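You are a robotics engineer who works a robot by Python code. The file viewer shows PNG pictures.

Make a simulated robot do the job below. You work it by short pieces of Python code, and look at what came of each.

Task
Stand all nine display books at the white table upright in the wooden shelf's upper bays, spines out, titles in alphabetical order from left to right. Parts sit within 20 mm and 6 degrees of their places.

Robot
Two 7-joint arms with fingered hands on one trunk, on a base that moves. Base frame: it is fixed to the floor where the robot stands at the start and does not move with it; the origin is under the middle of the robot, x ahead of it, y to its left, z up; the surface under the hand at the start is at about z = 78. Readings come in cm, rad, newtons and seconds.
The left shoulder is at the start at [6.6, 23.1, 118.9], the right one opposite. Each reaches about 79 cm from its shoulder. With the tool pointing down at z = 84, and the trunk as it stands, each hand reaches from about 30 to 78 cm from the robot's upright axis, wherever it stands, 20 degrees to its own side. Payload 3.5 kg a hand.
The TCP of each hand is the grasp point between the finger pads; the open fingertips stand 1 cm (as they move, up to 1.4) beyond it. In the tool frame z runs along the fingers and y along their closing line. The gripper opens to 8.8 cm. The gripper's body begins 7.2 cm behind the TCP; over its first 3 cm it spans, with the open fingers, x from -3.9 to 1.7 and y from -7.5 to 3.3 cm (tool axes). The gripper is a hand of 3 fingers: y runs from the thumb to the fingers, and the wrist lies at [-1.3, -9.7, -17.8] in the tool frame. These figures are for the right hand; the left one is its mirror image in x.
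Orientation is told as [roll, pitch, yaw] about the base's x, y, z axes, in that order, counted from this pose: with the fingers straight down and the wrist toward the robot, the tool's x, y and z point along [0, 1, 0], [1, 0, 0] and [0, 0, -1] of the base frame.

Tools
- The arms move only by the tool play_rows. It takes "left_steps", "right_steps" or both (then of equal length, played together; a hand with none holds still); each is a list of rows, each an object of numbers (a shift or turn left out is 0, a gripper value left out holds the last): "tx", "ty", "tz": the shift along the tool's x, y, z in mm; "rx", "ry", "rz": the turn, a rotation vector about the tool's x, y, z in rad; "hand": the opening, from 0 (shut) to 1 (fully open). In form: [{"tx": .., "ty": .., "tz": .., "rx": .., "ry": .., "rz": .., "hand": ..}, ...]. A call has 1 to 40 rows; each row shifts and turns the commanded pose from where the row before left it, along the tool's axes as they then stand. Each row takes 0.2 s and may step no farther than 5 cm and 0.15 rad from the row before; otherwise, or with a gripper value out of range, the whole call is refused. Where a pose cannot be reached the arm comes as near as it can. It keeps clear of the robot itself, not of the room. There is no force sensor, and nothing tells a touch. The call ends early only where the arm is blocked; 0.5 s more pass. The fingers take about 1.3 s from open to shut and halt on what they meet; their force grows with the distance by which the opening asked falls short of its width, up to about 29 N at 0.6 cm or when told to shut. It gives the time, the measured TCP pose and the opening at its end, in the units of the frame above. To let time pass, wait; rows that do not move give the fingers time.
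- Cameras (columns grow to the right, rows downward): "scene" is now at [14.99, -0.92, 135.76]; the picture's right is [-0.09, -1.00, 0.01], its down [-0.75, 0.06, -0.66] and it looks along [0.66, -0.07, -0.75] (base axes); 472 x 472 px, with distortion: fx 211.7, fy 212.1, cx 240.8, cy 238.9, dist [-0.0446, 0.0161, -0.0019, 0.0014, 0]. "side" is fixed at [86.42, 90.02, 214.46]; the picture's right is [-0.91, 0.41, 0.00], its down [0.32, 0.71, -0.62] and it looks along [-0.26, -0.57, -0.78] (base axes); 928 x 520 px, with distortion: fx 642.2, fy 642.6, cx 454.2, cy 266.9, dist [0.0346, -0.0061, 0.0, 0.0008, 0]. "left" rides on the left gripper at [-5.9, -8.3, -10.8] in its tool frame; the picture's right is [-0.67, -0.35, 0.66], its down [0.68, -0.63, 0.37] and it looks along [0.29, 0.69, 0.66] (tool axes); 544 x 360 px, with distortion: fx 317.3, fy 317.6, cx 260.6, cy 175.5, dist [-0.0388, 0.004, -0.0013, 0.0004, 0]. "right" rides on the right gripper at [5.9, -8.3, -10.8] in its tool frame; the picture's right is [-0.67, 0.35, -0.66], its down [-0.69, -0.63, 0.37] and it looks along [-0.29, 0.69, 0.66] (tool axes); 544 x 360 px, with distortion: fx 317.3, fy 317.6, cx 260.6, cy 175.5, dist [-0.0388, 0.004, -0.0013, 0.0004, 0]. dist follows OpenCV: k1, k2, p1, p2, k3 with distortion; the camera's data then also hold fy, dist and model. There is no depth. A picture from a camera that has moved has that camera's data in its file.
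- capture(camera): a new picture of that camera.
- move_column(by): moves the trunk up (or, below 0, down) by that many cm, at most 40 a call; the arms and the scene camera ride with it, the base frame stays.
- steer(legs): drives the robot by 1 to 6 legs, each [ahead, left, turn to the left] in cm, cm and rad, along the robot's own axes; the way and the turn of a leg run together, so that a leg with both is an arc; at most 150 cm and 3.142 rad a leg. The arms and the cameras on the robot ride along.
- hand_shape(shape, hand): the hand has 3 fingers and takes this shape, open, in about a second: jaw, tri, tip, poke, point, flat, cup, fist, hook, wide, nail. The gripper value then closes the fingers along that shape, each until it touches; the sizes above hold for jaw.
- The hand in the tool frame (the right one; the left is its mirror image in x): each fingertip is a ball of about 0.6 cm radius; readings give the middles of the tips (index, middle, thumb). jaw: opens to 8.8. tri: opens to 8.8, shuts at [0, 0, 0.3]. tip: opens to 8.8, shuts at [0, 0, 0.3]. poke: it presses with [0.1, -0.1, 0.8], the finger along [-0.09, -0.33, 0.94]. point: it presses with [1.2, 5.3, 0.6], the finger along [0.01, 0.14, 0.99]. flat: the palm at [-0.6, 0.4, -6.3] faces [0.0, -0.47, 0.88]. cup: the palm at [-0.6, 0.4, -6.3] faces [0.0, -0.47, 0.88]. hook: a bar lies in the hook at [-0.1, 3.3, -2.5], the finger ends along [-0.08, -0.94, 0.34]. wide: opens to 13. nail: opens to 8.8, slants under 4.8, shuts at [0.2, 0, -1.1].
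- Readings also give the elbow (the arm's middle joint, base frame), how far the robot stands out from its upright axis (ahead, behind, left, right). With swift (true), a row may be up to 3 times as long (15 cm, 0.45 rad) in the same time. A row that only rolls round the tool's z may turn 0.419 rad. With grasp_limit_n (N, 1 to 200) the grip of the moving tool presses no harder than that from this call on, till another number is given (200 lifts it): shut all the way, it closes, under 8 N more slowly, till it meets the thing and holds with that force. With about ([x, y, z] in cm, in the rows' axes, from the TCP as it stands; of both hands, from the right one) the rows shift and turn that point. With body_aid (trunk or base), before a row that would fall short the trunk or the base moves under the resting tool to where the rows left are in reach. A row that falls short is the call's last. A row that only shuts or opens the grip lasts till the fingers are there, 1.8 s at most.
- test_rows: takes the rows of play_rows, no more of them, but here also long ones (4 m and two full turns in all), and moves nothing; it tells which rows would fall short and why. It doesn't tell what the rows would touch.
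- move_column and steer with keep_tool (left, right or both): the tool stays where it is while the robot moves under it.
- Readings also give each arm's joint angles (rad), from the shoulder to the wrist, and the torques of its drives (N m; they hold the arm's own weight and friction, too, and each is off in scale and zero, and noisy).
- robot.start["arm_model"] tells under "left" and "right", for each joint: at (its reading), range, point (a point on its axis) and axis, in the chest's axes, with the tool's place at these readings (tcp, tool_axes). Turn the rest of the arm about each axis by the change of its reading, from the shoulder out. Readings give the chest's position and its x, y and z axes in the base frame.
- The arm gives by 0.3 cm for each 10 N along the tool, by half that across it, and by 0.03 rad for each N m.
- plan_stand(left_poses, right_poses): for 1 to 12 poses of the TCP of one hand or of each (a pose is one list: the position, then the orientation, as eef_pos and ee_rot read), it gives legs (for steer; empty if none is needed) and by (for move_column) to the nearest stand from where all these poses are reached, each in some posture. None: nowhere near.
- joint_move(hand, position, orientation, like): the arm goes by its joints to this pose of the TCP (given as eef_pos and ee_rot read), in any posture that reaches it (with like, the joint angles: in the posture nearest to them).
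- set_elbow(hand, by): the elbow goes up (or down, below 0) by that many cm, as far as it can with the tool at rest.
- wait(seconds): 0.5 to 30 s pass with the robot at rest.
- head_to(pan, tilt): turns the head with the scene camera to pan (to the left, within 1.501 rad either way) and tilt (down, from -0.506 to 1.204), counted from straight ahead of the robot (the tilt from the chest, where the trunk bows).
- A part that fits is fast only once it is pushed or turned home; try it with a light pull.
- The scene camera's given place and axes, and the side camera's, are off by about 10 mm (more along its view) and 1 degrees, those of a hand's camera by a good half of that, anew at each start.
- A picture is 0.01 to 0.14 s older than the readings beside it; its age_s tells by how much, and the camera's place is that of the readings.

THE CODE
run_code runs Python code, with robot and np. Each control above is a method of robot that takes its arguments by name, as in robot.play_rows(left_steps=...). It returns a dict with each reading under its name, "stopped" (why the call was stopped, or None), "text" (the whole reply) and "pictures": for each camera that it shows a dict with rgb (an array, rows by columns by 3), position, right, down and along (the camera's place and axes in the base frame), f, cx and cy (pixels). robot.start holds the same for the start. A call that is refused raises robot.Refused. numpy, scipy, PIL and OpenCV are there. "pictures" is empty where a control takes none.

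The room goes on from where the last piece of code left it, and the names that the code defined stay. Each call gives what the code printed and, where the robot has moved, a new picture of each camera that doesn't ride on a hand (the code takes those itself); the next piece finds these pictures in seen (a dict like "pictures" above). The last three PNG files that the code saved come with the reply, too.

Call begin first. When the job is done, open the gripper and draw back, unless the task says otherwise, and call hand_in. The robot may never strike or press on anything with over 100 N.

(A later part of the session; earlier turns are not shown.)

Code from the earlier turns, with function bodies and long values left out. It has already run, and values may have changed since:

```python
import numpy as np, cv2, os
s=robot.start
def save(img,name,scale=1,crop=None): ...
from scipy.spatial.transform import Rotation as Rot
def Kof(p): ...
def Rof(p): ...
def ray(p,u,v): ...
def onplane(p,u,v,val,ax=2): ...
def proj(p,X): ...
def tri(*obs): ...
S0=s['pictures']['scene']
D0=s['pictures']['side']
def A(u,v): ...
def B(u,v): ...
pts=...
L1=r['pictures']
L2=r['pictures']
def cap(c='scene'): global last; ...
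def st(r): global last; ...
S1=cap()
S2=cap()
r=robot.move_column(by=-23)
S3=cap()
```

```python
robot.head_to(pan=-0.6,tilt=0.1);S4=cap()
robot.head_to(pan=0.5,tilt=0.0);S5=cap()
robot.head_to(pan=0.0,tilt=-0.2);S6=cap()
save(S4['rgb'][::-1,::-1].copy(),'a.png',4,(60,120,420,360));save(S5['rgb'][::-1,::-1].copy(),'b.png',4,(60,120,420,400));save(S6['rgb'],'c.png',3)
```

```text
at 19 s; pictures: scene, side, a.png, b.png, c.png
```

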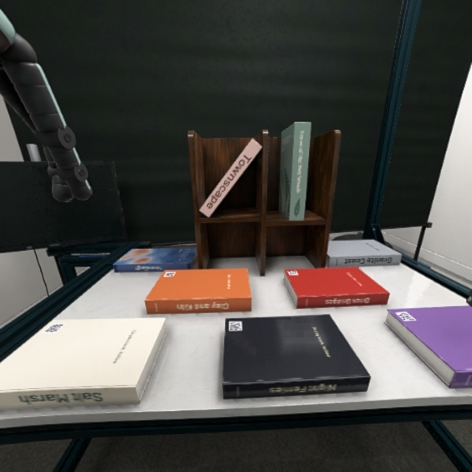

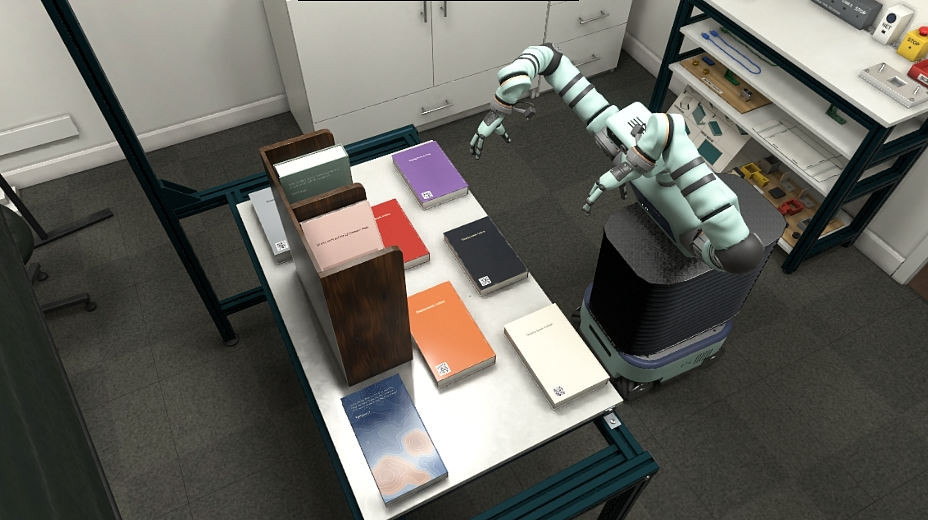

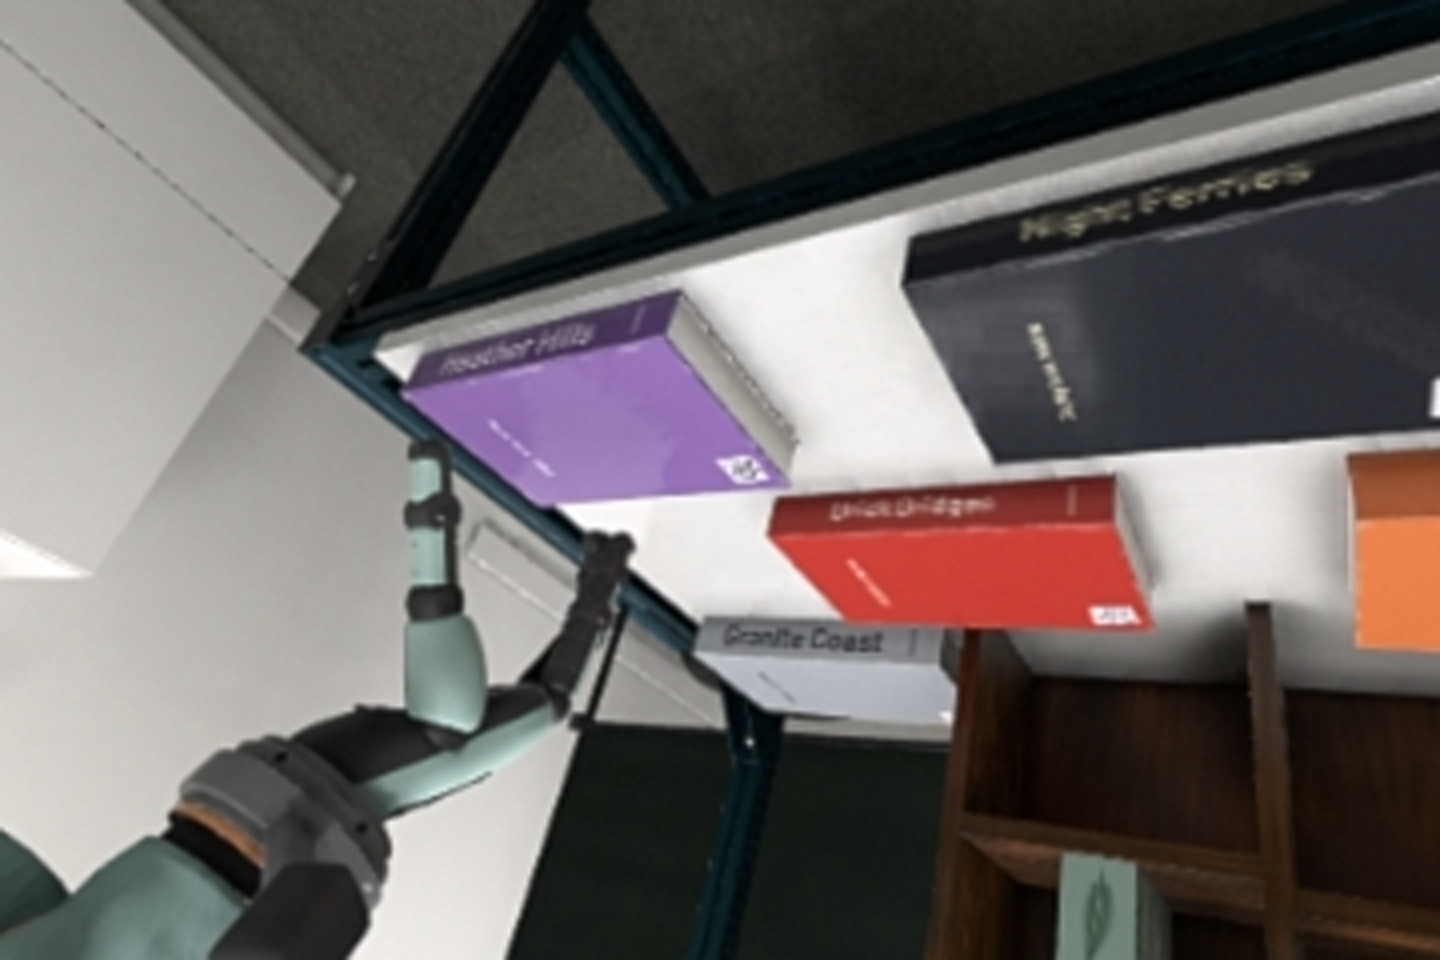

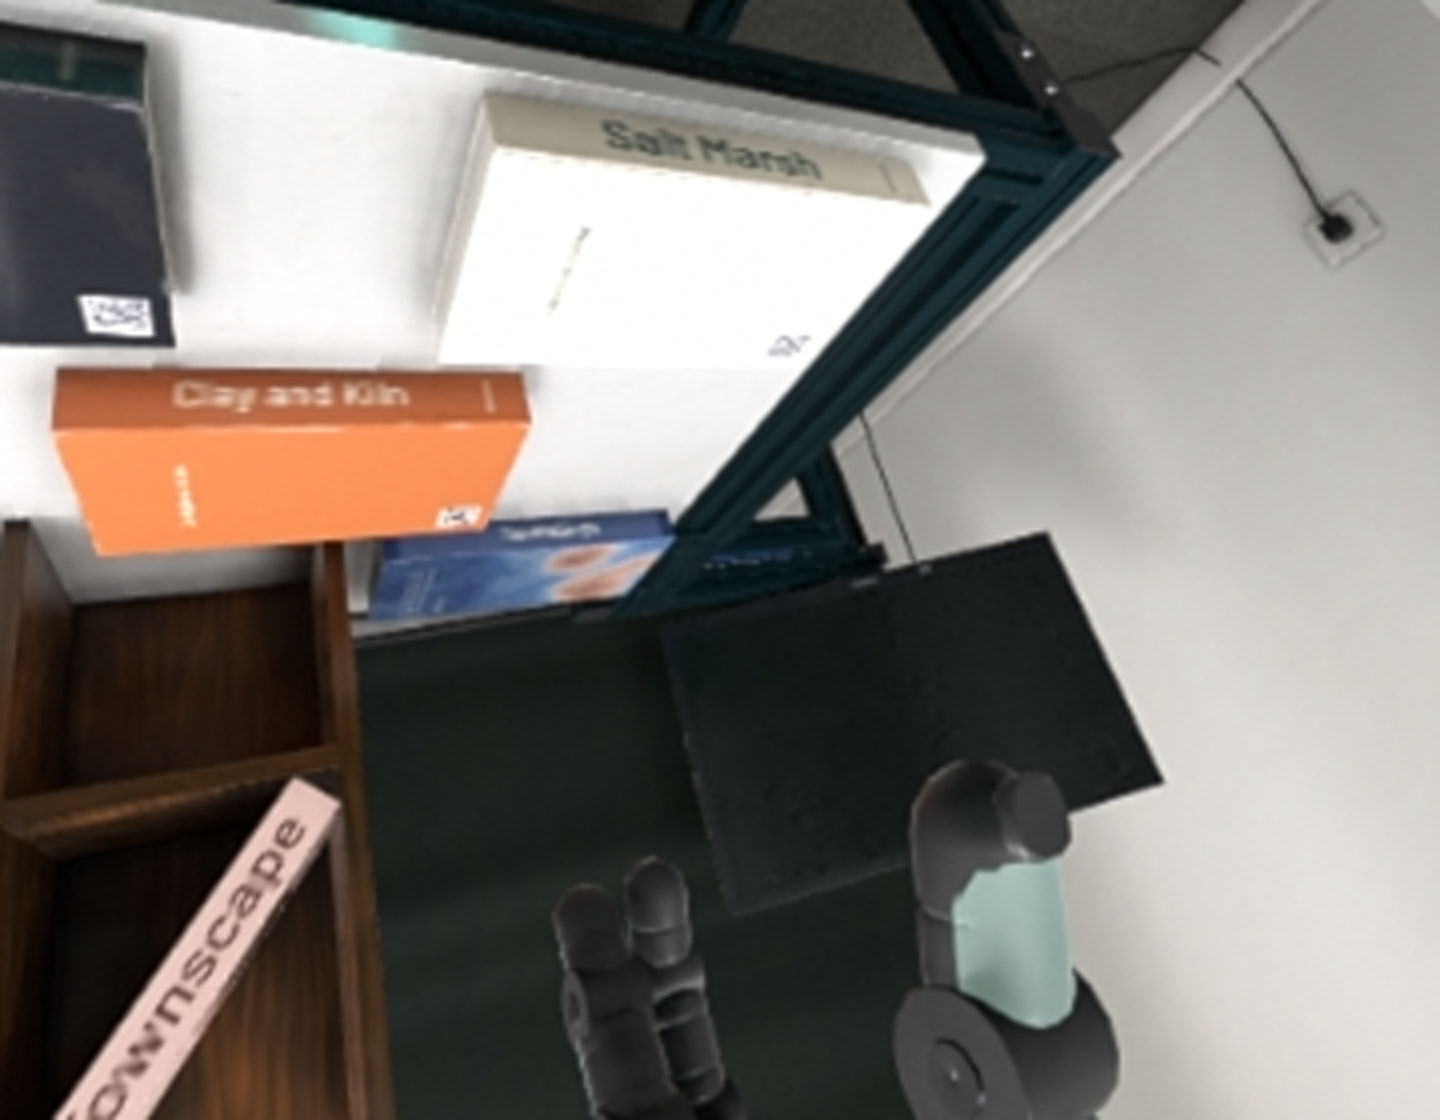

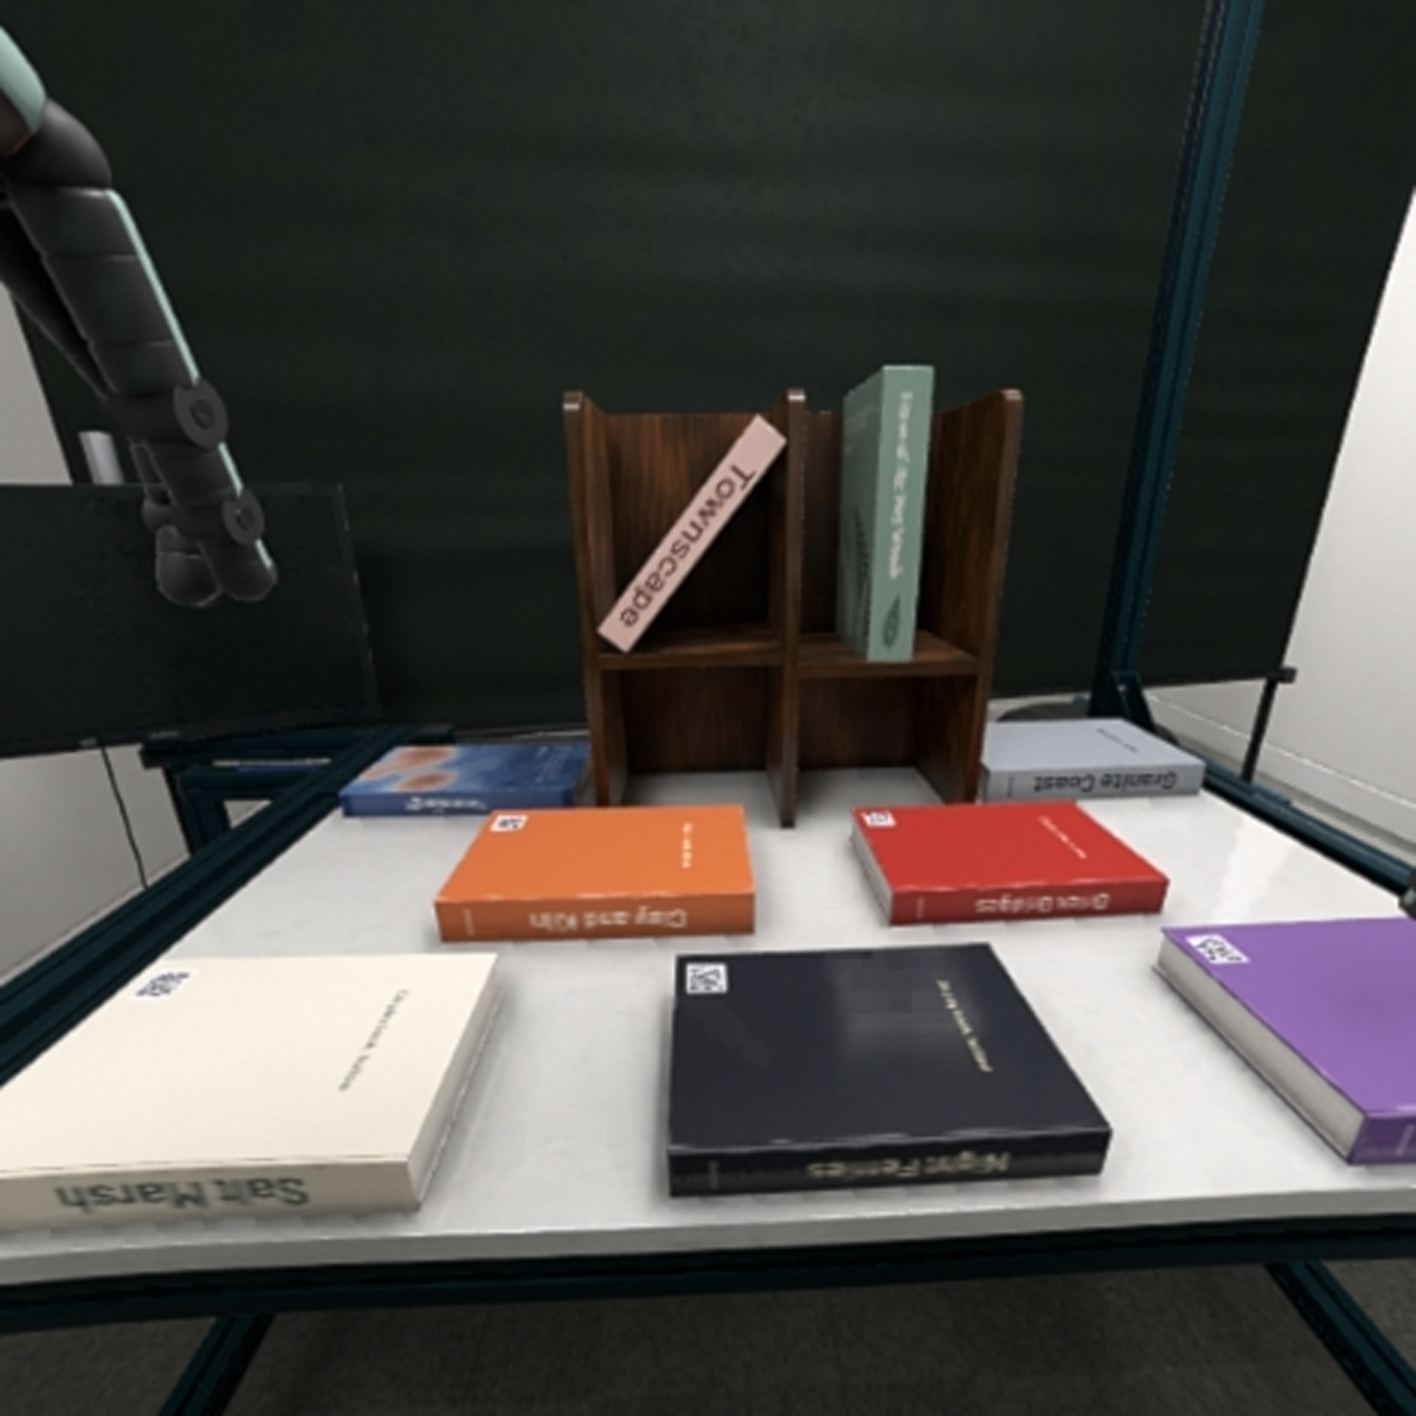

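```python
AM=s['arm_model']
R0=np.array([[0,1,0],[1,0,0],[0,0,-1.]]).T
def rpy2R(e): return Rot.from_euler('xyz',e).as_matrix()@R0
def R2rpy(R): return Rot.from_matrix(R@R0.T).as_euler('xyz')
def rodr(a,t):
    K=np.array([[0,-a[2],a[1]],[a[2],0,-a[0]],[-a[1],a[0],0]]);return np.eye(3)+np.sin(t)*K+(1-np.cos(t))*K@K
MD={}
for h in('left','right'):
    m=AM[h];ax=np.array(m['axis']);ax/=np.linalg.norm(ax,axis=1)[:,None]
    U,_,Vt=np.linalg.svd(np.array(m['tool_axes']).T)
    MD[h]=dict(q0=np.array(m['at']),rng=np.array(m['range']),P=np.array(m['point']),ax=ax,tcp=np.array(m['tcp']),R=U@Vt)
def fk(h,q):
    m=MD[h];R=np.eye(3);t=np.zeros(3);Ps=[];As=[]
    for i in range(7):
        p=R@m['P'][i]+t;a=R@m['ax'][i];Ps.append(p);As.append(a)
        Ri=rodr(a,q[i]-m['q0'][i]);R=Ri@R;t=Ri@(t-p)+p
    return R@m['tcp']+t,R@m['R'],np.array(Ps),np.array(As)
def chest(r):
    U,_,Vt=np.linalg.svd(np.array(r['chest axes']).T);return np.array(r['chest position']),U@Vt
def chk(r):
    c,C=chest(r)
    for h in('left','right'):
        p,R,Ps,_=fk(h,r[h+'_joint angles'])
        print(h,C@p+c-np.array(r[h+'_eef_pos']),Rot.from_matrix((C@R)@rpy2R(r[h+'_ee_rot']).T).as_rotvec()*100,C@Ps[3]+c-r[h+'_elbow'])
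chk(last)
TR=[]
def rec(r):
    c,C=chest(r);b=r['robot x, y, heading'];TR.append((-r['trunk travel left (down, up)'][0],c[0]-b[0],c[2],np.arcsin(-C[2,0])));print(np.round(TR[-1],3))
rec(last)
PICS=[S0,S1,S2,S3,S4,S5,S6]
robot.head_to(pan=0,tilt=0.25)
for i in range(5):
    r=robot.move_column(by=8);rec(r);chk(r)
    robot.head_to(pan=0,tilt=0.25+0.12*(i+1));PICS.append(cap())
st(r)
```

```text
Traceback (most recent call last):
  File "code6", line 26, in <module>
    chk(last)
    ~~~^^^^^^
  File "code6", line 22, in chk
    c,C=chest(r)
        ~~~~~^^^
  File "code6", line 20, in chest
    U,_,Vt=np.linalg.svd(np.array(r['chest axes']).T);return np.array(r['chest position']),U@Vt
                                  ~^^^^^^^^^^^^^^
KeyError: 'chest axes'
at 19 s; pictures: none, as the robot has not moved
```

```python
print(last.keys())
def cap(c='scene'):
    return robot.capture(camera=c)['pictures'][c]
last=robot.wait(seconds=0.5)
chk(last)
TR=[]
def rec(r):
    c,C=chest(r);b=r['robot x, y, heading'];TR.append((-r['trunk travel left (down, up)'][0],c[0]-b[0],c[2],np.arcsin(-C[2,0])));print(np.round(TR[-1],3))
rec(last)
PICS=[S0,S1,S2,S3,S4,S5,S6]
robot.head_to(pan=0,tilt=0.25)
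for i in range(5):
    r=robot.move_column(by=8);rec(r);chk(r)
    robot.head_to(pan=0,tilt=0.25+0.12*(i+1));PICS.append(cap())
st(r)
```

```text
dict_keys(['stopped', 'text', 'taken', 'pictures'])
left [-0.33  0.08  0.24] [-0.15 -0.09  0.12] [-0.02  0.36 -0.  ]
right [-0.15  0.07  0.31] [ 0.12 -0.17  0.06] [ 0.24 -0.03 -0.24]
[ 1.1  12.07 89.91  0.51]
[ 9.1   7.73 99.72  0.35]
left [-0.42  0.01  0.35] [ 0.21 -0.43  0.1 ] [0.17 0.01 0.06]
right [-0.16 -0.18  0.38] [-0.19 -0.19 -0.02] [ 0.27  0.01 -0.05]
[ 17.1    3.68 108.99   0.22]
left [-0.43  0.18  0.27] [-0.24 -0.52  0.19] [ 0.25  0.09 -0.03]
right [-0.29  0.06  0.32] [-0.22 -0.    0.09] [ 0.42  0.07 -0.19]
[ 25.1    0.47 117.47   0.11]
left [-0.36  0.11  0.17] [-0.07 -0.36  0.26] [-0.06  0.14 -0.1 ]
right [-0.46  0.08  0.28] [ 0.08 -0.23 -0.06] [-0.19 -0.03 -0.05]
[ 33.1   -1.54 125.54   0.04]
left [-0.21 -0.03  0.11] [-0.05 -0.24  0.01] [-0.11 -0.21 -0.1 ]
right [-0.33 -0.05  0.33] [ 0.02 -0.35 -0.1 ] [ 0.14 -0.19  0.04]
[ 41.1   -2.69 133.77   0.01]
left [-0.38  0.15  0.34] [-0.11 -0.23  0.11] [-0.03  0.01  0.26]
right [-0.39  0.1   0.32] [-0.1  -0.15  0.15] [-0.2  -0.01  0.03]
t 32.6 stop None base [-33.99, 0.01, 0.001] trunk [-41.1, 4.4]
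  left [13.83, 11.86, 149.15] [0.002, -0.003, 0.005] gap 8.78 q [ 2.22  1.   -1.43  1.47  2.29 -1.85  1.55] el [-11.87, 34.89, 156.35]
  right [18.48, -29.02, 139.96] [0.0, 0.113, -0.002] gap 8.77 q [ 2.27  1.26 -1.98  1.45 -1.61  1.41 -3.  ] el [-15.38, -41.65, 154.88]
at 34 s; pictures: scene, side
```

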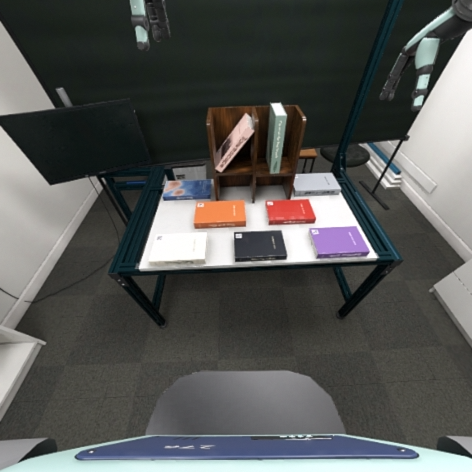

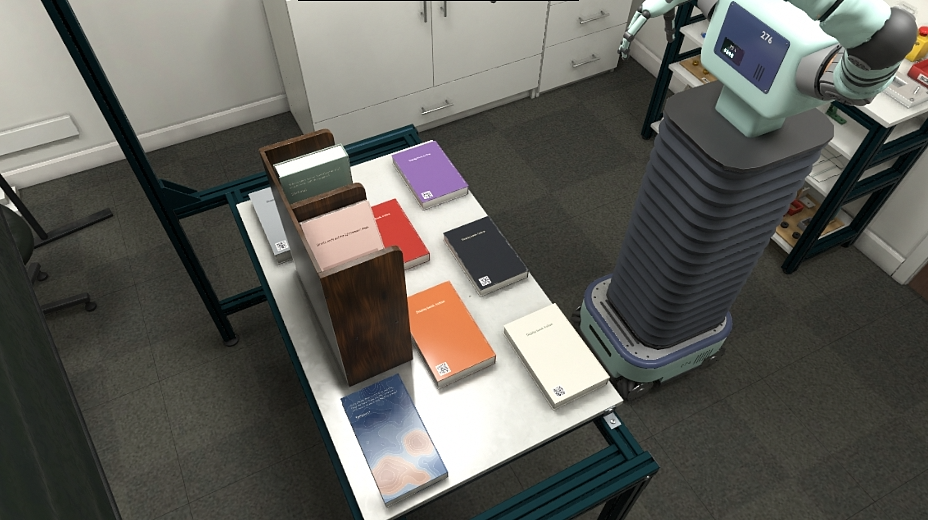

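```python
import time
TRa=np.array(TR)
def chest_at(b,col):
    x=np.interp(col,TRa[:,0],TRa[:,1]);z=np.interp(col,TRa[:,0],TRa[:,2]);pt=np.interp(col,TRa[:,0],TRa[:,3])
    Rz=rodr([0,0,1],b[2]);return np.array([b[0],b[1],0])+Rz@np.array([x,0,z]),Rz@rodr([0,1,0],pt)
def ik(h,p,R,cC,q,it=60,marg=0.05,center=0.0):
    c,C=cC;pt=C.T@(np.array(p,float)-c);Rt=C.T@R;q=np.array(q,float);rng=MD[h]['rng']
    for k in range(it):
        pp,RR,Ps,As=fk(h,q)
        e=np.r_[pt-pp,20*Rot.from_matrix(Rt@RR.T).as_rotvec()]
        n=np.linalg.norm(e)
        if n<0.02 and (center==0 or k>15): break
        J=np.vstack([np.cross(As,pp-Ps).T,20*As.T])
        act=np.ones(7,bool)
        for _ in range(3):
            Ja=J*act;Ji=Ja.T@np.linalg.inv(Ja@Ja.T+(0.5+0.3*n)*np.eye(6));dq=Ji@e
            if center and k<it-12:
                u=(q-rng.mean(1))/(rng[:,1]-rng[:,0])*2
                dq+=(np.eye(7)-np.linalg.pinv(J)@J)@(-center*u**5)*act
            bad=((q+dq<rng[:,0]+marg)&(dq<0))|((q+dq>rng[:,1]-marg)&(dq>0))
            if not (bad&act).any(): break
            act&=~bad
        m=np.abs(dq).max()
        if m>0.4:dq*=0.4/m
        q=np.clip(q+dq,rng[:,0]+marg,rng[:,1]-marg)
    return q,n
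def margin(h,q): rng=MD[h]['rng'];return np.minimum(q-rng[:,0],rng[:,1]-q).min()
RG=np.random.default_rng(0)
def sols(h,p,R,cC,n=20):
    rng=MD[h]['rng'];out=[]
    for i in range(n):
        q,e=ik(h,p,R,cC,RG.uniform(rng[:,0],rng[:,1])*np.array([1,.6,.6,1,1,1,1]),center=0.3)
        if e<0.1 and all(np.abs(q-o).max()>0.7 for o in out): out.append(q)
    return sorted(out,key=lambda q:-margin(h,q))
def pts_of(h,q,cC):
    c,C=cC;return fk(h,q)[2]@C.T+c
def Ryz(y,z):
    y=np.array(y,float);z=np.array(z,float);z/=np.linalg.norm(z);y=y-z*(y@z);y/=np.linalg.norm(y);return np.array([np.cross(y,z),y,z]).T
t0=time.time()
for name,R,P in [('flat thumb up',Ryz([0,0,-1],[1,0,0]),[50,-10,80]),('flat thumb down',Ryz([0,0,1],[1,0,0]),[50,-10,80]),('up thumb left',Ryz([0,-1,0],[1,0,0]),[62,-20,108]),('up thumb right',Ryz([0,1,0],[1,0,0]),[62,-10,108])]:
    cC=chest_at([0,0,0],22)
    print(name)
    for q in sols('right',P,R,cC): 
        Ps=pts_of('right',q,cC);print('  ',q,round(margin('right',q),2),'el',Ps[3],'w',Ps[5])
print(time.time()-t0)
```

```text
flat thumb up
   [ 0.29  0.23 -0.66  1.9   0.   -1.42 -1.89] 0.61 el [ 12.19 -28.67  84.51] w [32.22 -8.73 89.69]
   [ 1.03  0.67 -1.52  1.93  0.48 -1.7  -0.83] 0.58 el [ 30.24 -35.83  99.04] w [32.22 -8.73 89.69]
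   [ 0.14 -0.01 -0.46  1.9   2.32  1.26  0.2 ] 0.39 el [  7.6  -22.22  83.57] w [32.22 -8.73 89.69]
flat thumb down
   [ 0.15 -0.17 -0.14  1.15 -0.3   1.27 -0.62] 0.23 el [  8.   -18.28  84.08] w [ 32.22 -11.27  70.3 ]
   [ 0.37  0.24 -0.86  1.16 -1.7  -1.58  2.87] 0.13 el [ 14.32 -28.32  84.97] w [ 32.22 -11.28  70.31]
up thumb left
   [ 0.81  0.33 -0.47  1.83  1.68  1.9  -1.2 ] 0.68 el [ 27.49 -28.89  92.57] w [ 44.22 -10.31 106.73]
   [ 1.35  0.82 -1.25  1.85  0.86 -2.54 -2.03] 0.32 el [ 34.04 -37.02 109.62] w [ 44.22 -10.31 106.73]
   [ 0.68 -0.24 -0.    1.82 -0.89 -1.21  2.56] 0.16 el [ 21.64 -14.43  89.43] w [ 44.22 -10.31 106.72]
up thumb right
   [ 0.74  0.52 -0.3   1.94  0.79 -0.77 -1.18] 0.58 el [ 25.89 -35.34  93.62] w [ 44.22 -19.69 109.27]
   [ 1.7   1.15 -1.71  1.97 -0.4  -0.73  0.93] 0.54 el [ 30.6  -42.34 120.56] w [ 44.22 -19.7  109.28]
   [ 0.72  0.42 -0.21  1.94 -2.73  0.84  1.4 ] 0.13 el [ 25.41 -32.87  92.  ] w [ 44.22 -19.7  109.28]
5.162757635116577
at 34 s; pictures: none, as the robot has not moved
```

```python
def rd():
    global last; last=robot.wait(seconds=0.5); return last
def pose(h,r=None):
    r=r or last; return np.array(r[h+'_eef_pos'],float),rpy2R(r[h+'_ee_rot'])
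def base(): return np.array(last['robot x, y, heading'],float)
def col(): return -last['trunk travel left (down, up)'][0]
def drive(x,y,th,**kw):
    global last
    b=base();d=rodr([0,0,1],-b[2])@np.array([x-b[0],y-b[1],0]);dt=th-b[2]
    if abs(dt)>0.02:
        # arc correction
        a=dt;M=np.array([[np.sin(a),-(1-np.cos(a))],[1-np.cos(a),np.sin(a)]])/a;d[:2]=np.linalg.solve(M,d[:2])
    last=robot.steer(legs=[[float(d[0]),float(d[1]),float(dt)]],**kw)
    if last['stopped']:print('DRIVE STOP',last['stopped'])
    return last
def column(c,**kw):
    global last; last=robot.move_column(by=float(c-col()),**kw)
    if last['stopped']:print('COL STOP',last['stopped'])
def head(p,t):
    global last; last=robot.head_to(pan=float(p),tilt=float(t))
def look(X):
    c,C=chest(last);o=c+C@np.array([14,0,21]);d=C.T@(np.array(X,float)-o)
    head(np.clip(np.arctan2(d[1],d[0]),-1.5,1.5),np.clip(np.arctan2(-d[2],np.hypot(d[0],d[1])),-0.5,1.2))
column(25)
for (x,y,th) in [(-25,25,0.045),(-8,22,0.045),(-8,-5,0.045),(-8,-30,0.045),(-25,-30,0.045),(-15,-5,0.045)]:
    drive(x,y,th);print(base(),last['left_eef_pos'])
    look([55,-5,92]);PICS.append(cap())
    if x==-8:
        look([50,15,80]);PICS.append(cap());look([65,-25,100]);PICS.append(cap())
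st(last);print(len(PICS))
```

```text
[-24.75  24.97   0.04] [22.79, 39.08, 133.1]
[-8.77 22.44  0.04] [38.94, 36.5, 133.19]
[-7.45 -6.18  0.04] [39.83, 7.9, 133.1]
[ -8.11 -29.24   0.04] [39.36, -16.19, 133.2]
[-25.02 -30.15   0.04] [21.93, -16.61, 133.32]
[-15.5   -5.32   0.04] [32.19, 8.47, 133.31]
t 65.8 stop None base [-15.51, -5.34, 0.04] trunk [-25.0, 20.5]
  left [32.22, 8.37, 133.22] [0.002, -0.001, 0.044] gap 8.78 q [ 2.38  1.07 -1.43  1.57  2.35 -1.91  1.64] el [7.61, 31.38, 140.13]
  right [38.35, -32.37, 123.94] [0.0, 0.114, 0.033] gap 8.77 q [ 2.18  1.41 -1.59  1.59 -1.89  1.67 -3.  ] el [8.13, -49.58, 134.53]
24
at 66 s; pictures: scene, side
```

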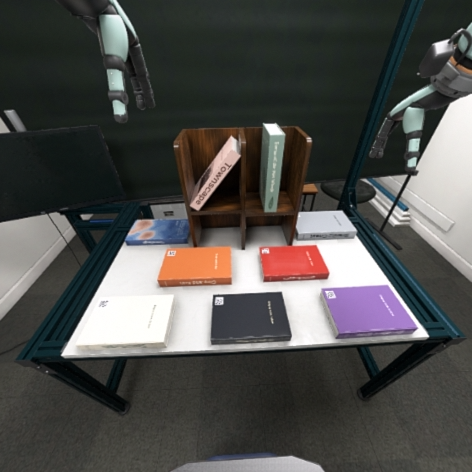

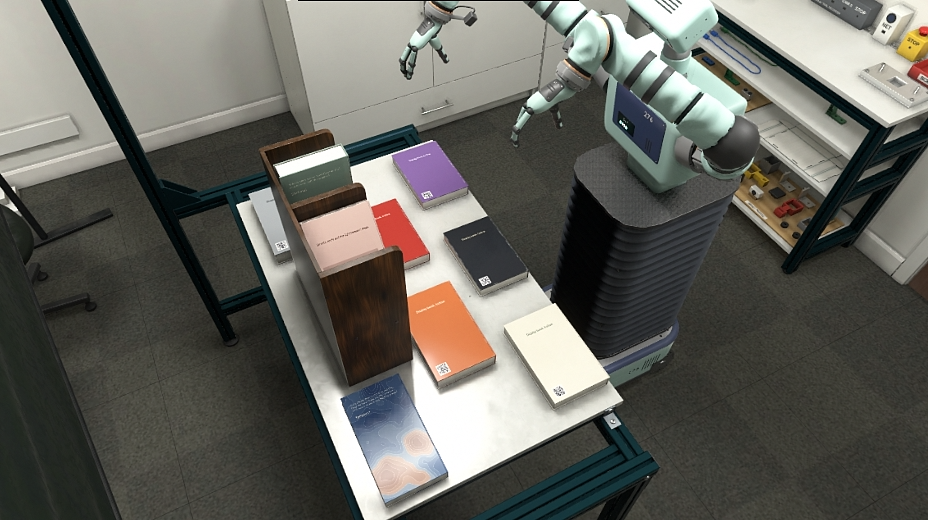

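```python
for name,R,P in [('flat thumb up',Ryz([0,0,-1],[1,0,0]),[50,22,80]),('up thumb left',Ryz([0,-1,0],[1,0,0]),[65,5,108]),('up thumb left pre',Ryz([0,-1,0],[1,0,0]),[48,5,108]),('down y=-Y',Ryz([0,-1,0],[0,0,-1]),[50,10,80]),('down y=X',Ryz([1,0,0],[0,0,-1]),[50,20,80])]:
    cC=chest_at([0,0,0],25)
    print(name)
    for q in sols('left',P,R,cC,16): 
        Ps=pts_of('left',q,cC);print('  ',q,round(margin('left',q),2),'el',Ps[3],'w',Ps[5])
print(os.cpu_count())
```

```text
flat thumb up
   [ 0.19  0.55 -0.58  1.89  0.11 -1.12 -1.92] 0.62 el [ 9.51 38.32 90.78] w [32.22 20.75 89.69]
   [ 0.68  0.92 -1.27  1.91  0.18 -1.27 -1.14] 0.6 el [ 20.78  44.47 101.17] w [32.22 20.74 89.69]
   [ 0.45  0.82 -0.97  1.91  2.62  1.21  1.04] 0.24 el [16.23 43.51 96.83] w [32.22 20.73 89.68]
   [ 0.06  0.27 -0.32  1.88  2.69  1.05  0.23] 0.17 el [ 5.55 31.23 87.64] w [32.22 20.73 89.69]
up thumb left
   [ 0.91  0.59 -0.65  1.69  0.38 -0.5  -0.75] 0.82 el [ 28.78  35.35 101.59] w [ 47.22  14.69 109.26]
   [ 1.27  0.86 -1.21  1.71 -0.25 -0.54  0.35] 0.8 el [ 31.84  38.74 112.54] w [ 47.22  14.69 109.27]
   [ 0.72  0.08 -0.11  1.68  0.84 -0.82 -1.67] 0.48 el [24.57 23.39 93.86] w [ 47.22  14.69 109.25]
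   [ 0.75  0.25 -0.27  1.68 -2.74  0.7   1.32] 0.12 el [25.77 27.61 95.17] w [ 47.21  14.68 109.27]
up thumb left pre
   [ 0.46  0.42 -0.49  2.35  0.4  -0.98 -0.87] 0.16 el [18.02 33.77 91.58] w [ 30.22  14.69 109.26]
   [ 0.77  0.82 -0.85  2.37  2.71  0.99  2.46] 0.15 el [ 24.36  41.79 101.77] w [ 30.21  14.68 109.27]
down y=-Y
   [ 1.09  0.75 -1.22  1.34 -1.6   1.03  1.83] 1.15 el [ 30.45  37.5  106.41] w [51.27 19.68 97.79]
   [ 0.73  0.39 -0.41  1.32  1.68 -1.7  -0.57] 0.79 el [25.18 31.55 95.64] w [51.27 19.69 97.78]
   [ 0.74 -0.22  0.46  1.32  2.55  2.35  0.71] 0.18 el [23.01 16.13 93.95] w [51.27 19.68 97.77]
   [ 1.77  0.54 -2.48  1.33 -2.47 -0.62 -1.97] 0.09 el [ 36.25  27.58 120.98] w [51.26 19.69 97.78]
down y=X
   [ 1.29  1.01 -1.71  1.86  0.78 -1.08  1.97] 0.66 el [ 29.43  42.56 113.73] w [40.32 21.28 97.79]
   [ 0.32  0.09 -0.06  1.82  0.5  -1.65  0.67] 0.5 el [13.64 26.02 88.19] w [40.31 21.27 97.78]
   [ 0.35 -0.24  0.23  1.83  2.48  1.6   2.48] 0.16 el [13.35 16.7  88.99] w [40.32 21.26 97.79]
2
at 66 s; pictures: none, as the robot has not moved
```

```python
YAW=0.045
def Rz(a): return rodr([0,0,1],a)
def Rx(a): return rodr([1,0,0],a)
def Ry(a): return rodr([0,1,0],a)
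RUP=Rz(YAW)@Ryz([0,-1,0],[1,0,0]); RFLAT=Rz(YAW)@Ryz([0,0,-1],[1,0,0])
CMD={}
def sync():
    for h in('left','right'): CMD[h]=pose(h)
def jm(h,p,R,like=None):
    global last
    kw={} if like is None else dict(like=[float(x) for x in like])
    last=robot.joint_move(hand=h,position=[float(x) for x in p],orientation=[float(x) for x in R2rpy(R)],**kw)
    if last['stopped']:print('JM STOP',last['stopped'])
    CMD[h]=pose(h);return last
def mkrows(p0,Ra,wps,cm=3.0,rad=0.12):
    rows=[];poses=[];p,R=p0,Ra
    for p1,R1 in wps:
        p1=np.array(p1,float);rv=Rot.from_matrix(R.T@R1).as_rotvec();ps,Rs=p,R
        n=max(1,int(np.ceil(max(np.linalg.norm(p1-p)/cm,np.linalg.norm(rv)/rad)-1e-9)))
        for i in range(1,n+1):
            pn=ps+(p1-ps)*i/n;Rn=Rs@Rot.from_rotvec(rv*i/n).as_matrix()
            t=R.T@(pn-p)*10;w=Rot.from_matrix(R.T@Rn).as_rotvec()
            rows.append(dict(tx=float(t[0]),ty=float(t[1]),tz=float(t[2]),rx=float(w[0]),ry=float(w[1]),rz=float(w[2])));poses.append((pn,Rn));p,R=pn,Rn
    return rows,poses
def err(h,p,R):
    pm,Rm=pose(h);return pm-p,Rot.from_matrix(Rm@R.T).as_rotvec()
def go(h,wps,cm=3.0,rad=0.12,frm='meas',hand=None,v=True,**kw):
    global last
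    if isinstance(wps,tuple):wps=[wps]
    p0,Ra=pose(h) if frm=='meas' else CMD[h]
    rows,poses=mkrows(p0,Ra,wps,cm,rad)
    if hand is not None: rows[0]['hand']=float(hand)
    for i in range(0,len(rows),40):
        last=robot.play_rows(**{h+'_steps':rows[i:i+40]},**kw)
        if last['stopped']:
            print('STOPPED',last['stopped']);CMD[h]=pose(h);raise RuntimeError('stopped')
    CMD[h]=poses[-1];e=err(h,*poses[-1])
    if v:print(h,'at',pose(h)[0],'err',e[0],np.degrees(e[1]),'gap',last[h+'_finger_gap'],'q',np.array(last[h+'_joint angles']),'col',col())
    return last
def grip(h,val,n=1,**kw):
    global last
    last=robot.play_rows(**{h+'_steps':[dict(hand=float(val))]+[{}]*(n-1)},**kw);print(h,'gap',last[h+'_finger_gap'],np.array(last[h+'_fingertips']).ravel(),last['stopped'])
def shape(h,sh):
    global last; last=robot.hand_shape(shape=sh,hand=h)
q,e=ik('left',[38,6,112],RUP,chest(last),[1.27,0.86,-1.21,1.71,-0.25,-0.54,0.35]);print(q,e,pts_of('left',q,chest(last)))
r=jm('left',[38,6,112],RUP,q);st(r);print(r['text'][:300])
grip('left',0.6)
look([45,5,108]);p=cap();save(p['rgb'],'a.png',3);save(cap('left')['rgb'],'b.png',2)
```

```text
[ 1.24  1.17 -1.2   2.25 -0.03 -0.83  0.36] 0.000593097976588626 [[-11.77  12.16 116.99]
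 [-10.03  18.59 118.06]
 [ -4.84  25.98 117.67]
 [  9.58  41.56 116.35]
 [ 14.73  33.55 115.11]
 [ 19.8   14.88 113.27]
 [ 24.33  11.77 113.27]]
t 69.0 stop None base [-15.51, -5.34, 0.04] trunk [-25.0, 20.5]
  left [38.08, 5.97, 111.96] [1.57, 0.0, -1.528] gap 8.79 q [ 1.22  1.18 -1.16  2.27 -0.   -0.83  0.33] el [9.53, 41.89, 115.9]
  right [38.33, -32.34, 123.96] [-0.001, 0.114, 0.033] gap 8.77 q [ 2.2   1.41 -1.61  1.59 -1.88  1.67 -3.  ] el [7.77, -49.43, 134.46]
clock: 69.0
left_eef_pos: [38.08, 5.97, 111.96]
left_ee_rot: [1.57, 0.0, -1.528]
left_finger_gap: 8.79
left_shape: jaw
left_fingertips: [[-0.5, 4.9, 0.17], [0.94, 4.98, 0.31], [-0.07, -5.03, 0.12]]
left_joint angles: [1.222, 1.176, -1.164, 2.272, -0.002, -0.827, 0.33]
left_joint torques: [10.45, 4.6
left gap 5.21 [-0.58  3.23  0.42  0.87  3.21  0.32 -0.01 -3.17  0.36] None
at 72 s; pictures: scene, side, a.png, b.png
```

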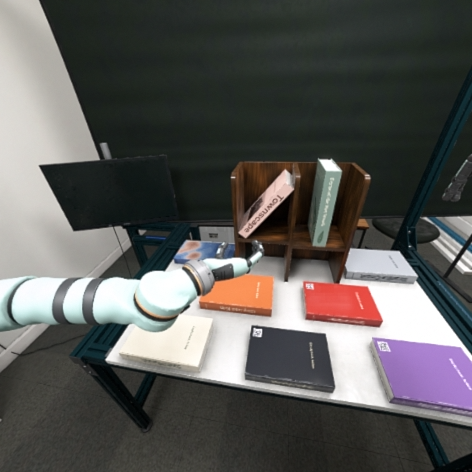

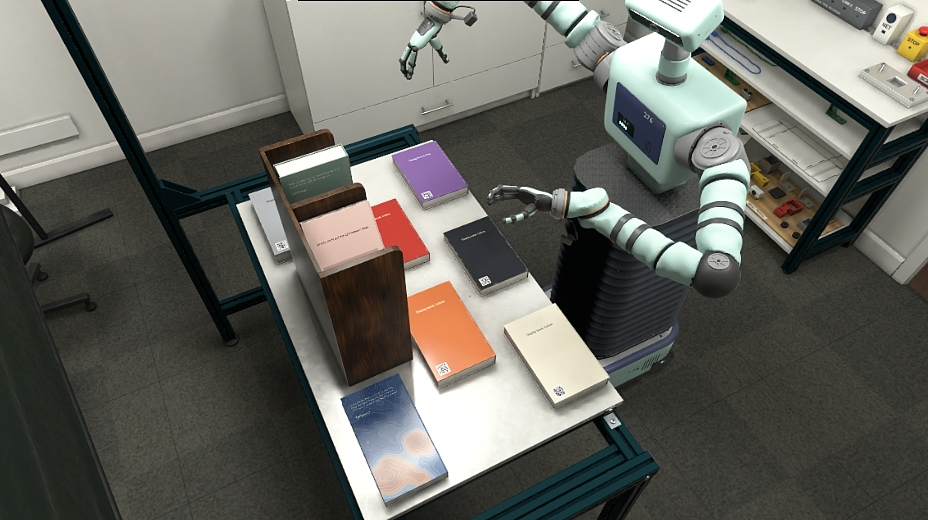

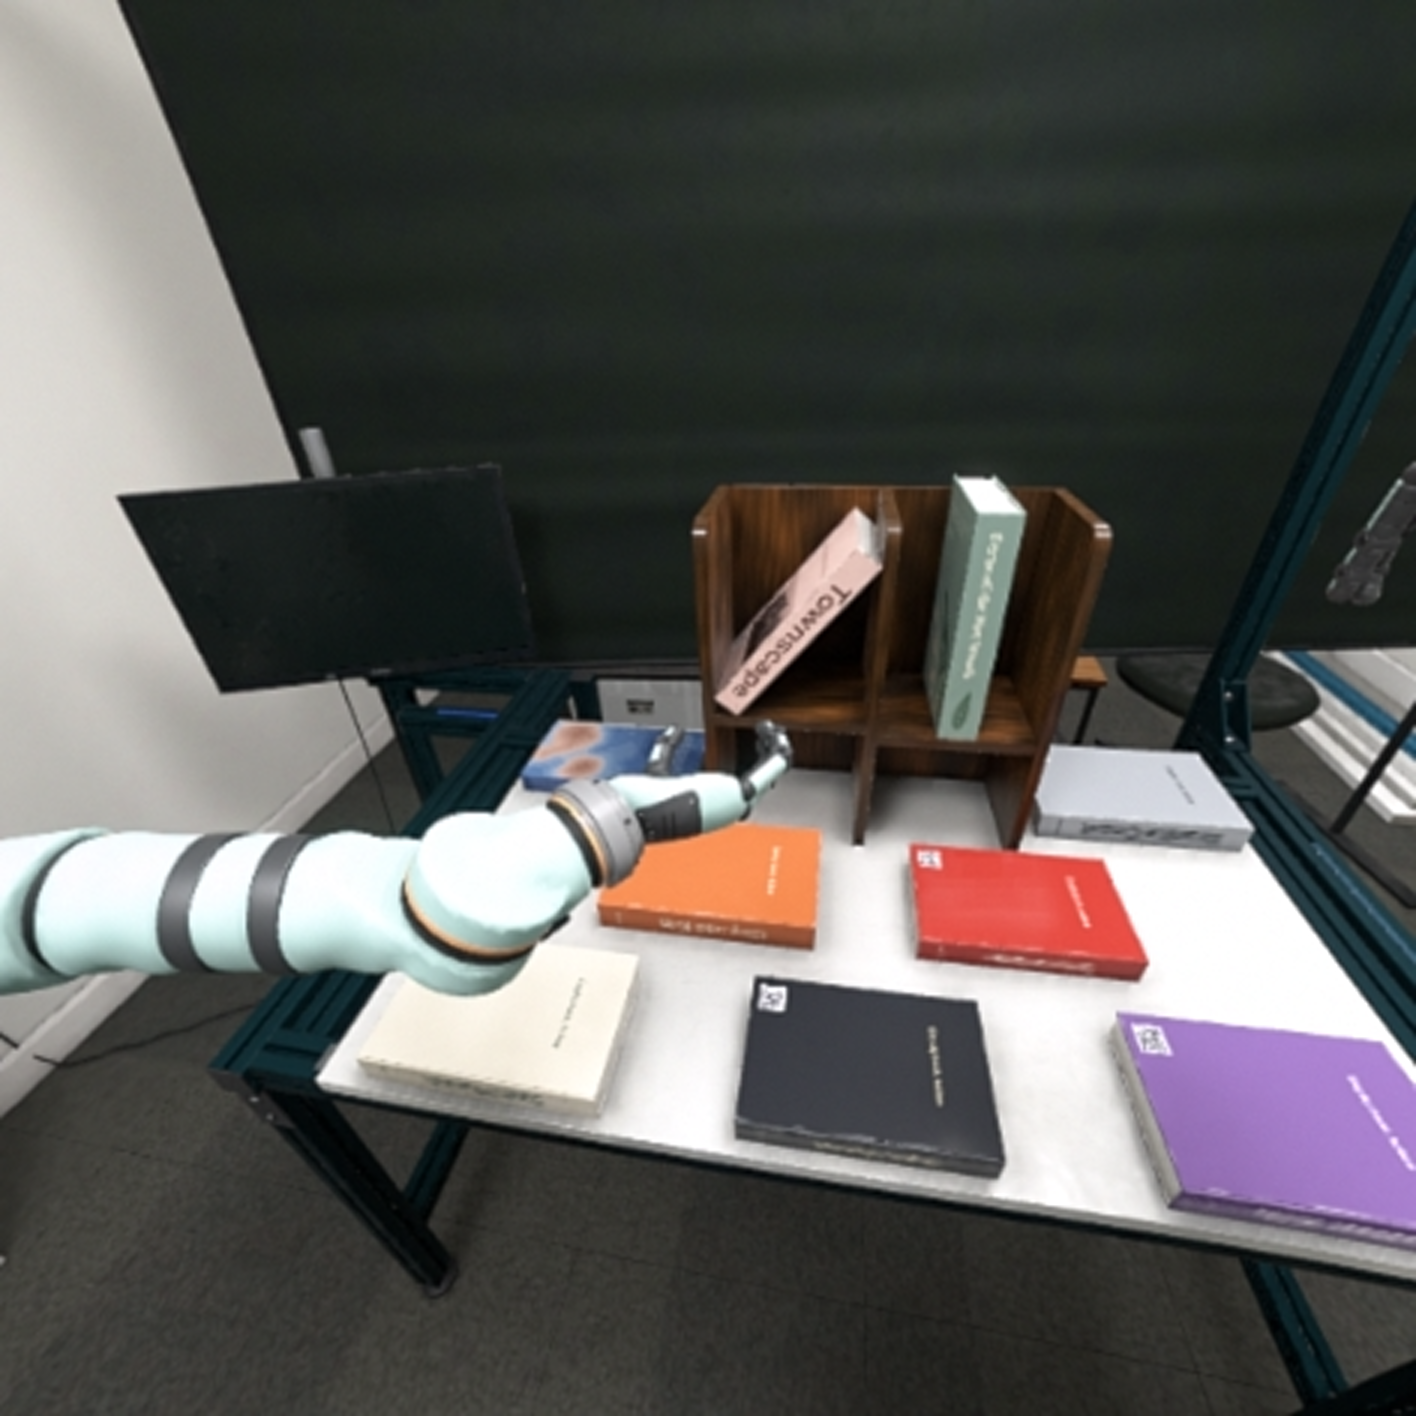

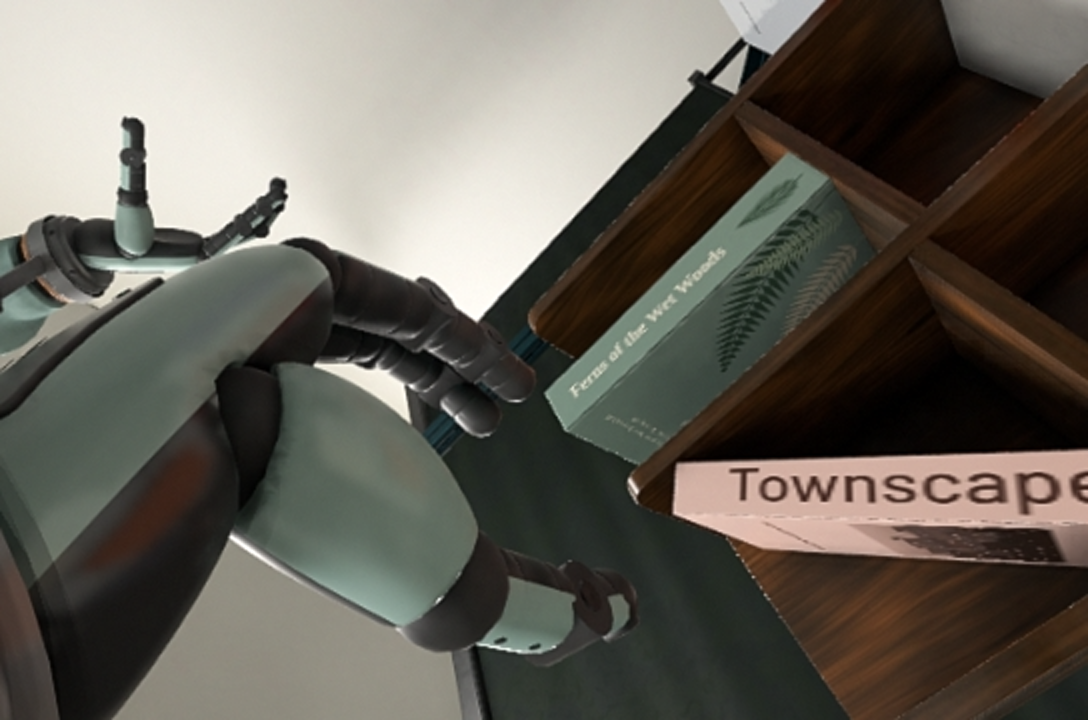

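```python
CAMP={'left':np.array([-5.9,-8.3,-10.8]),'right':np.array([5.9,-8.3,-10.8])}
def mir(h,v): v=np.array(v,float);return v*np.array([-1,1,1]) if h=='left' else v
def campose(h,cp,tg,roll):
    d0=mir(h,[0.10,0.62,0.90]);d0/=np.linalg.norm(d0)
    d=np.array(tg,float)-cp;d/=np.linalg.norm(d)
    A_=Ryz([0,1,0],d0);up=np.array([0,0,-1.]) if abs(d[2])<0.9 else np.array([-1.,0,0])
    R=rodr(d,roll)@Ryz(up,d)@A_.T
    return np.array(cp,float)-R@CAMP[h],R
# obstacles: name -> (centre,R,half)
OB={'table':(np.array([55,-6,74.]),Rz(YAW),np.array([30.5,64,4.3])),
    'shelf':(np.array([71.8,-5,100.]),Rz(YAW),np.array([8.5,20,22.5])),
    'books':(np.array([55,-6,80.]),Rz(YAW),np.array([29,50,2.7])),
    'post':(np.array([88,-65,130.]),np.eye(3),np.array([7,7,60])),
    'monitor':(np.array([75,80,115.]),np.eye(3),np.array([25,35,25]))}
def sdf(P,b):
    d=np.abs((P-b[0])@b[1])-b[2];return np.linalg.norm(np.maximum(d,0),axis=1)+np.minimum(d.max(1),0)
def spheres(h,q,cC,fing=True):
    c,C=cC;p,R,Ps,_=fk(h,q);Ps=Ps@C.T+c;p=C@p+c;R=C@R;S=[];N=[]
    for t in np.linspace(0,1,5):S.append(np.r_[Ps[1]+(Ps[3]-Ps[1])*t,6.5]);N.append('upper')
    for t in np.linspace(0,1,6):S.append(np.r_[Ps[3]+(Ps[5]-Ps[3])*t,5.3]);N.append('fore')
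    L=[([-1.3,-9.7,-17.8],5.5,'wrist'),([-1.3,-5.5,-12.3],4,'cuff'),([-0.8,-1,-8.5],3,'palm'),([5.9,-8.8,-11.3],2.8,'cam')]
    if fing:L+=[([0,5,0],1.2,'fing'),([0,4.5,-4],1.5,'fing'),([0,-5,0],0.8,'thumb'),([0,-5,-5],1.2,'thumb')]
    for v,r_,n in L:S.append(np.r_[p+R@mir(h,v),r_]);N.append(n)
    return np.array(S),N
def clear(h,q,cC,skip=(),fing=True):
    S,N=spheres(h,q,cC,fing);best=(99,'','')
    for k,b in OB.items():
        if k in skip:continue
        d=sdf(S[:,:3],b)-S[:,3];i=d.argmin()
        if d[i]<best[0]:best=(round(float(d[i]),1),N[i],k)
    return best
def predict(h,wps,q=None,cC=None,start=None,skip=(),fing=True,v=True):
    cC=cC or chest(last);q=np.array(last[h+'_joint angles']) if q is None else q
    if isinstance(wps,tuple):wps=[wps]
    p0,Ra=start or pose(h);ok=True
    for w in wps:
        _,poses=mkrows(p0,Ra,[w],4,0.15);worst=(99,);em=0;mm=9;q6=9
        for p,R in poses:
            q,e=ik(h,p,R,cC,q,it=25);em=max(em,e);mm=min(mm,margin(h,q));q6=min(q6,abs(q[5]));worst=min(worst,clear(h,q,cC,skip,fing))
        if v:print('  ->',np.array(w[0]),'e',round(em,2),'marg',round(mm,2),'q6',round(q6,2),worst,q)
        p0,Ra=w
    return q
WL=[campose('left',[28,12,108],[64,3,104],0.8),campose('left',[32,15,112],[64,3,108],0.0),campose('left',[32,0,118],[66,-14,104],-0.8),campose('left',[34,5,132],[70,-3,115],-0.8),
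    campose('left',[34,14,132],[70,5,115],0.6),campose('left',[25,25,112],[45,12,80],0.6),campose('left',[28,28,110],[68,30,80],-0.5),campose('left',[15,25,108],[28,25,78],-0.5),campose('left',[15,5,108],[30,-8,78],0.5)]
_=predict('left',WL)
```

```text
-> [ 38.95   5.05 100.77] e 0.0 marg 0.26 q6 0.83 (12.8, 'fing', 'books') [ 1.71  0.87 -2.1   2.09  0.13 -1.46 -1.28]
  -> [ 41.49   3.9  109.34] e 0.0 marg 0.41 q6 1.08 (13.7, 'fing', 'books') [ 1.7   1.02 -1.82  2.1   0.05 -1.08 -0.82]
  -> [ 42.46 -10.52 117.35] e 0.0 marg 0.42 q6 1.11 (18.3, 'fing', 'shelf') [ 1.88  0.65 -1.46  1.83  0.84 -1.14 -0.5 ]
  -> [ 46.03  -3.56 130.42] e 0.0 marg 0.71 q6 1.13 (15.9, 'fing', 'shelf') [ 2.13  0.79 -1.43  1.61  1.35 -1.15 -0.81]
  -> [ 42.22   6.61 122.09] e 0.0 marg 0.48 q6 0.97 (16.1, 'fing', 'shelf') [ 2.07  1.21 -1.66  2.03  1.24 -0.97 -2.2 ]
  -> [25.38 18.58 98.62] e 0.49 marg 0.06 q6 0.58 (10.3, 'fing', 'books') [ 2.09  1.62 -2.33  2.4   1.26 -0.58 -2.94]
  -> [ 40.16  21.85 104.1 ] e 0.01 marg 0.14 q6 0.51 (10.7, 'fing', 'books') [ 1.67  1.36 -1.72  2.16  0.84 -1.03 -0.77]
  -> [22.35 18.25 97.01] e 2.57 marg 0.08 q6 0.91 (9.5, 'fing', 'books') [ 2.13  1.29 -2.23  2.43  1.41 -0.91 -0.87]
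  -> [13.96 -1.56 94.73] e 6.0 marg 0.07 q6 0.47 (8.6, 'fing', 'books') [ 2.59  0.18 -2.5   2.43 -0.08 -0.51 -0.44]
at 72 s; pictures: none, as the robot has not moved
```

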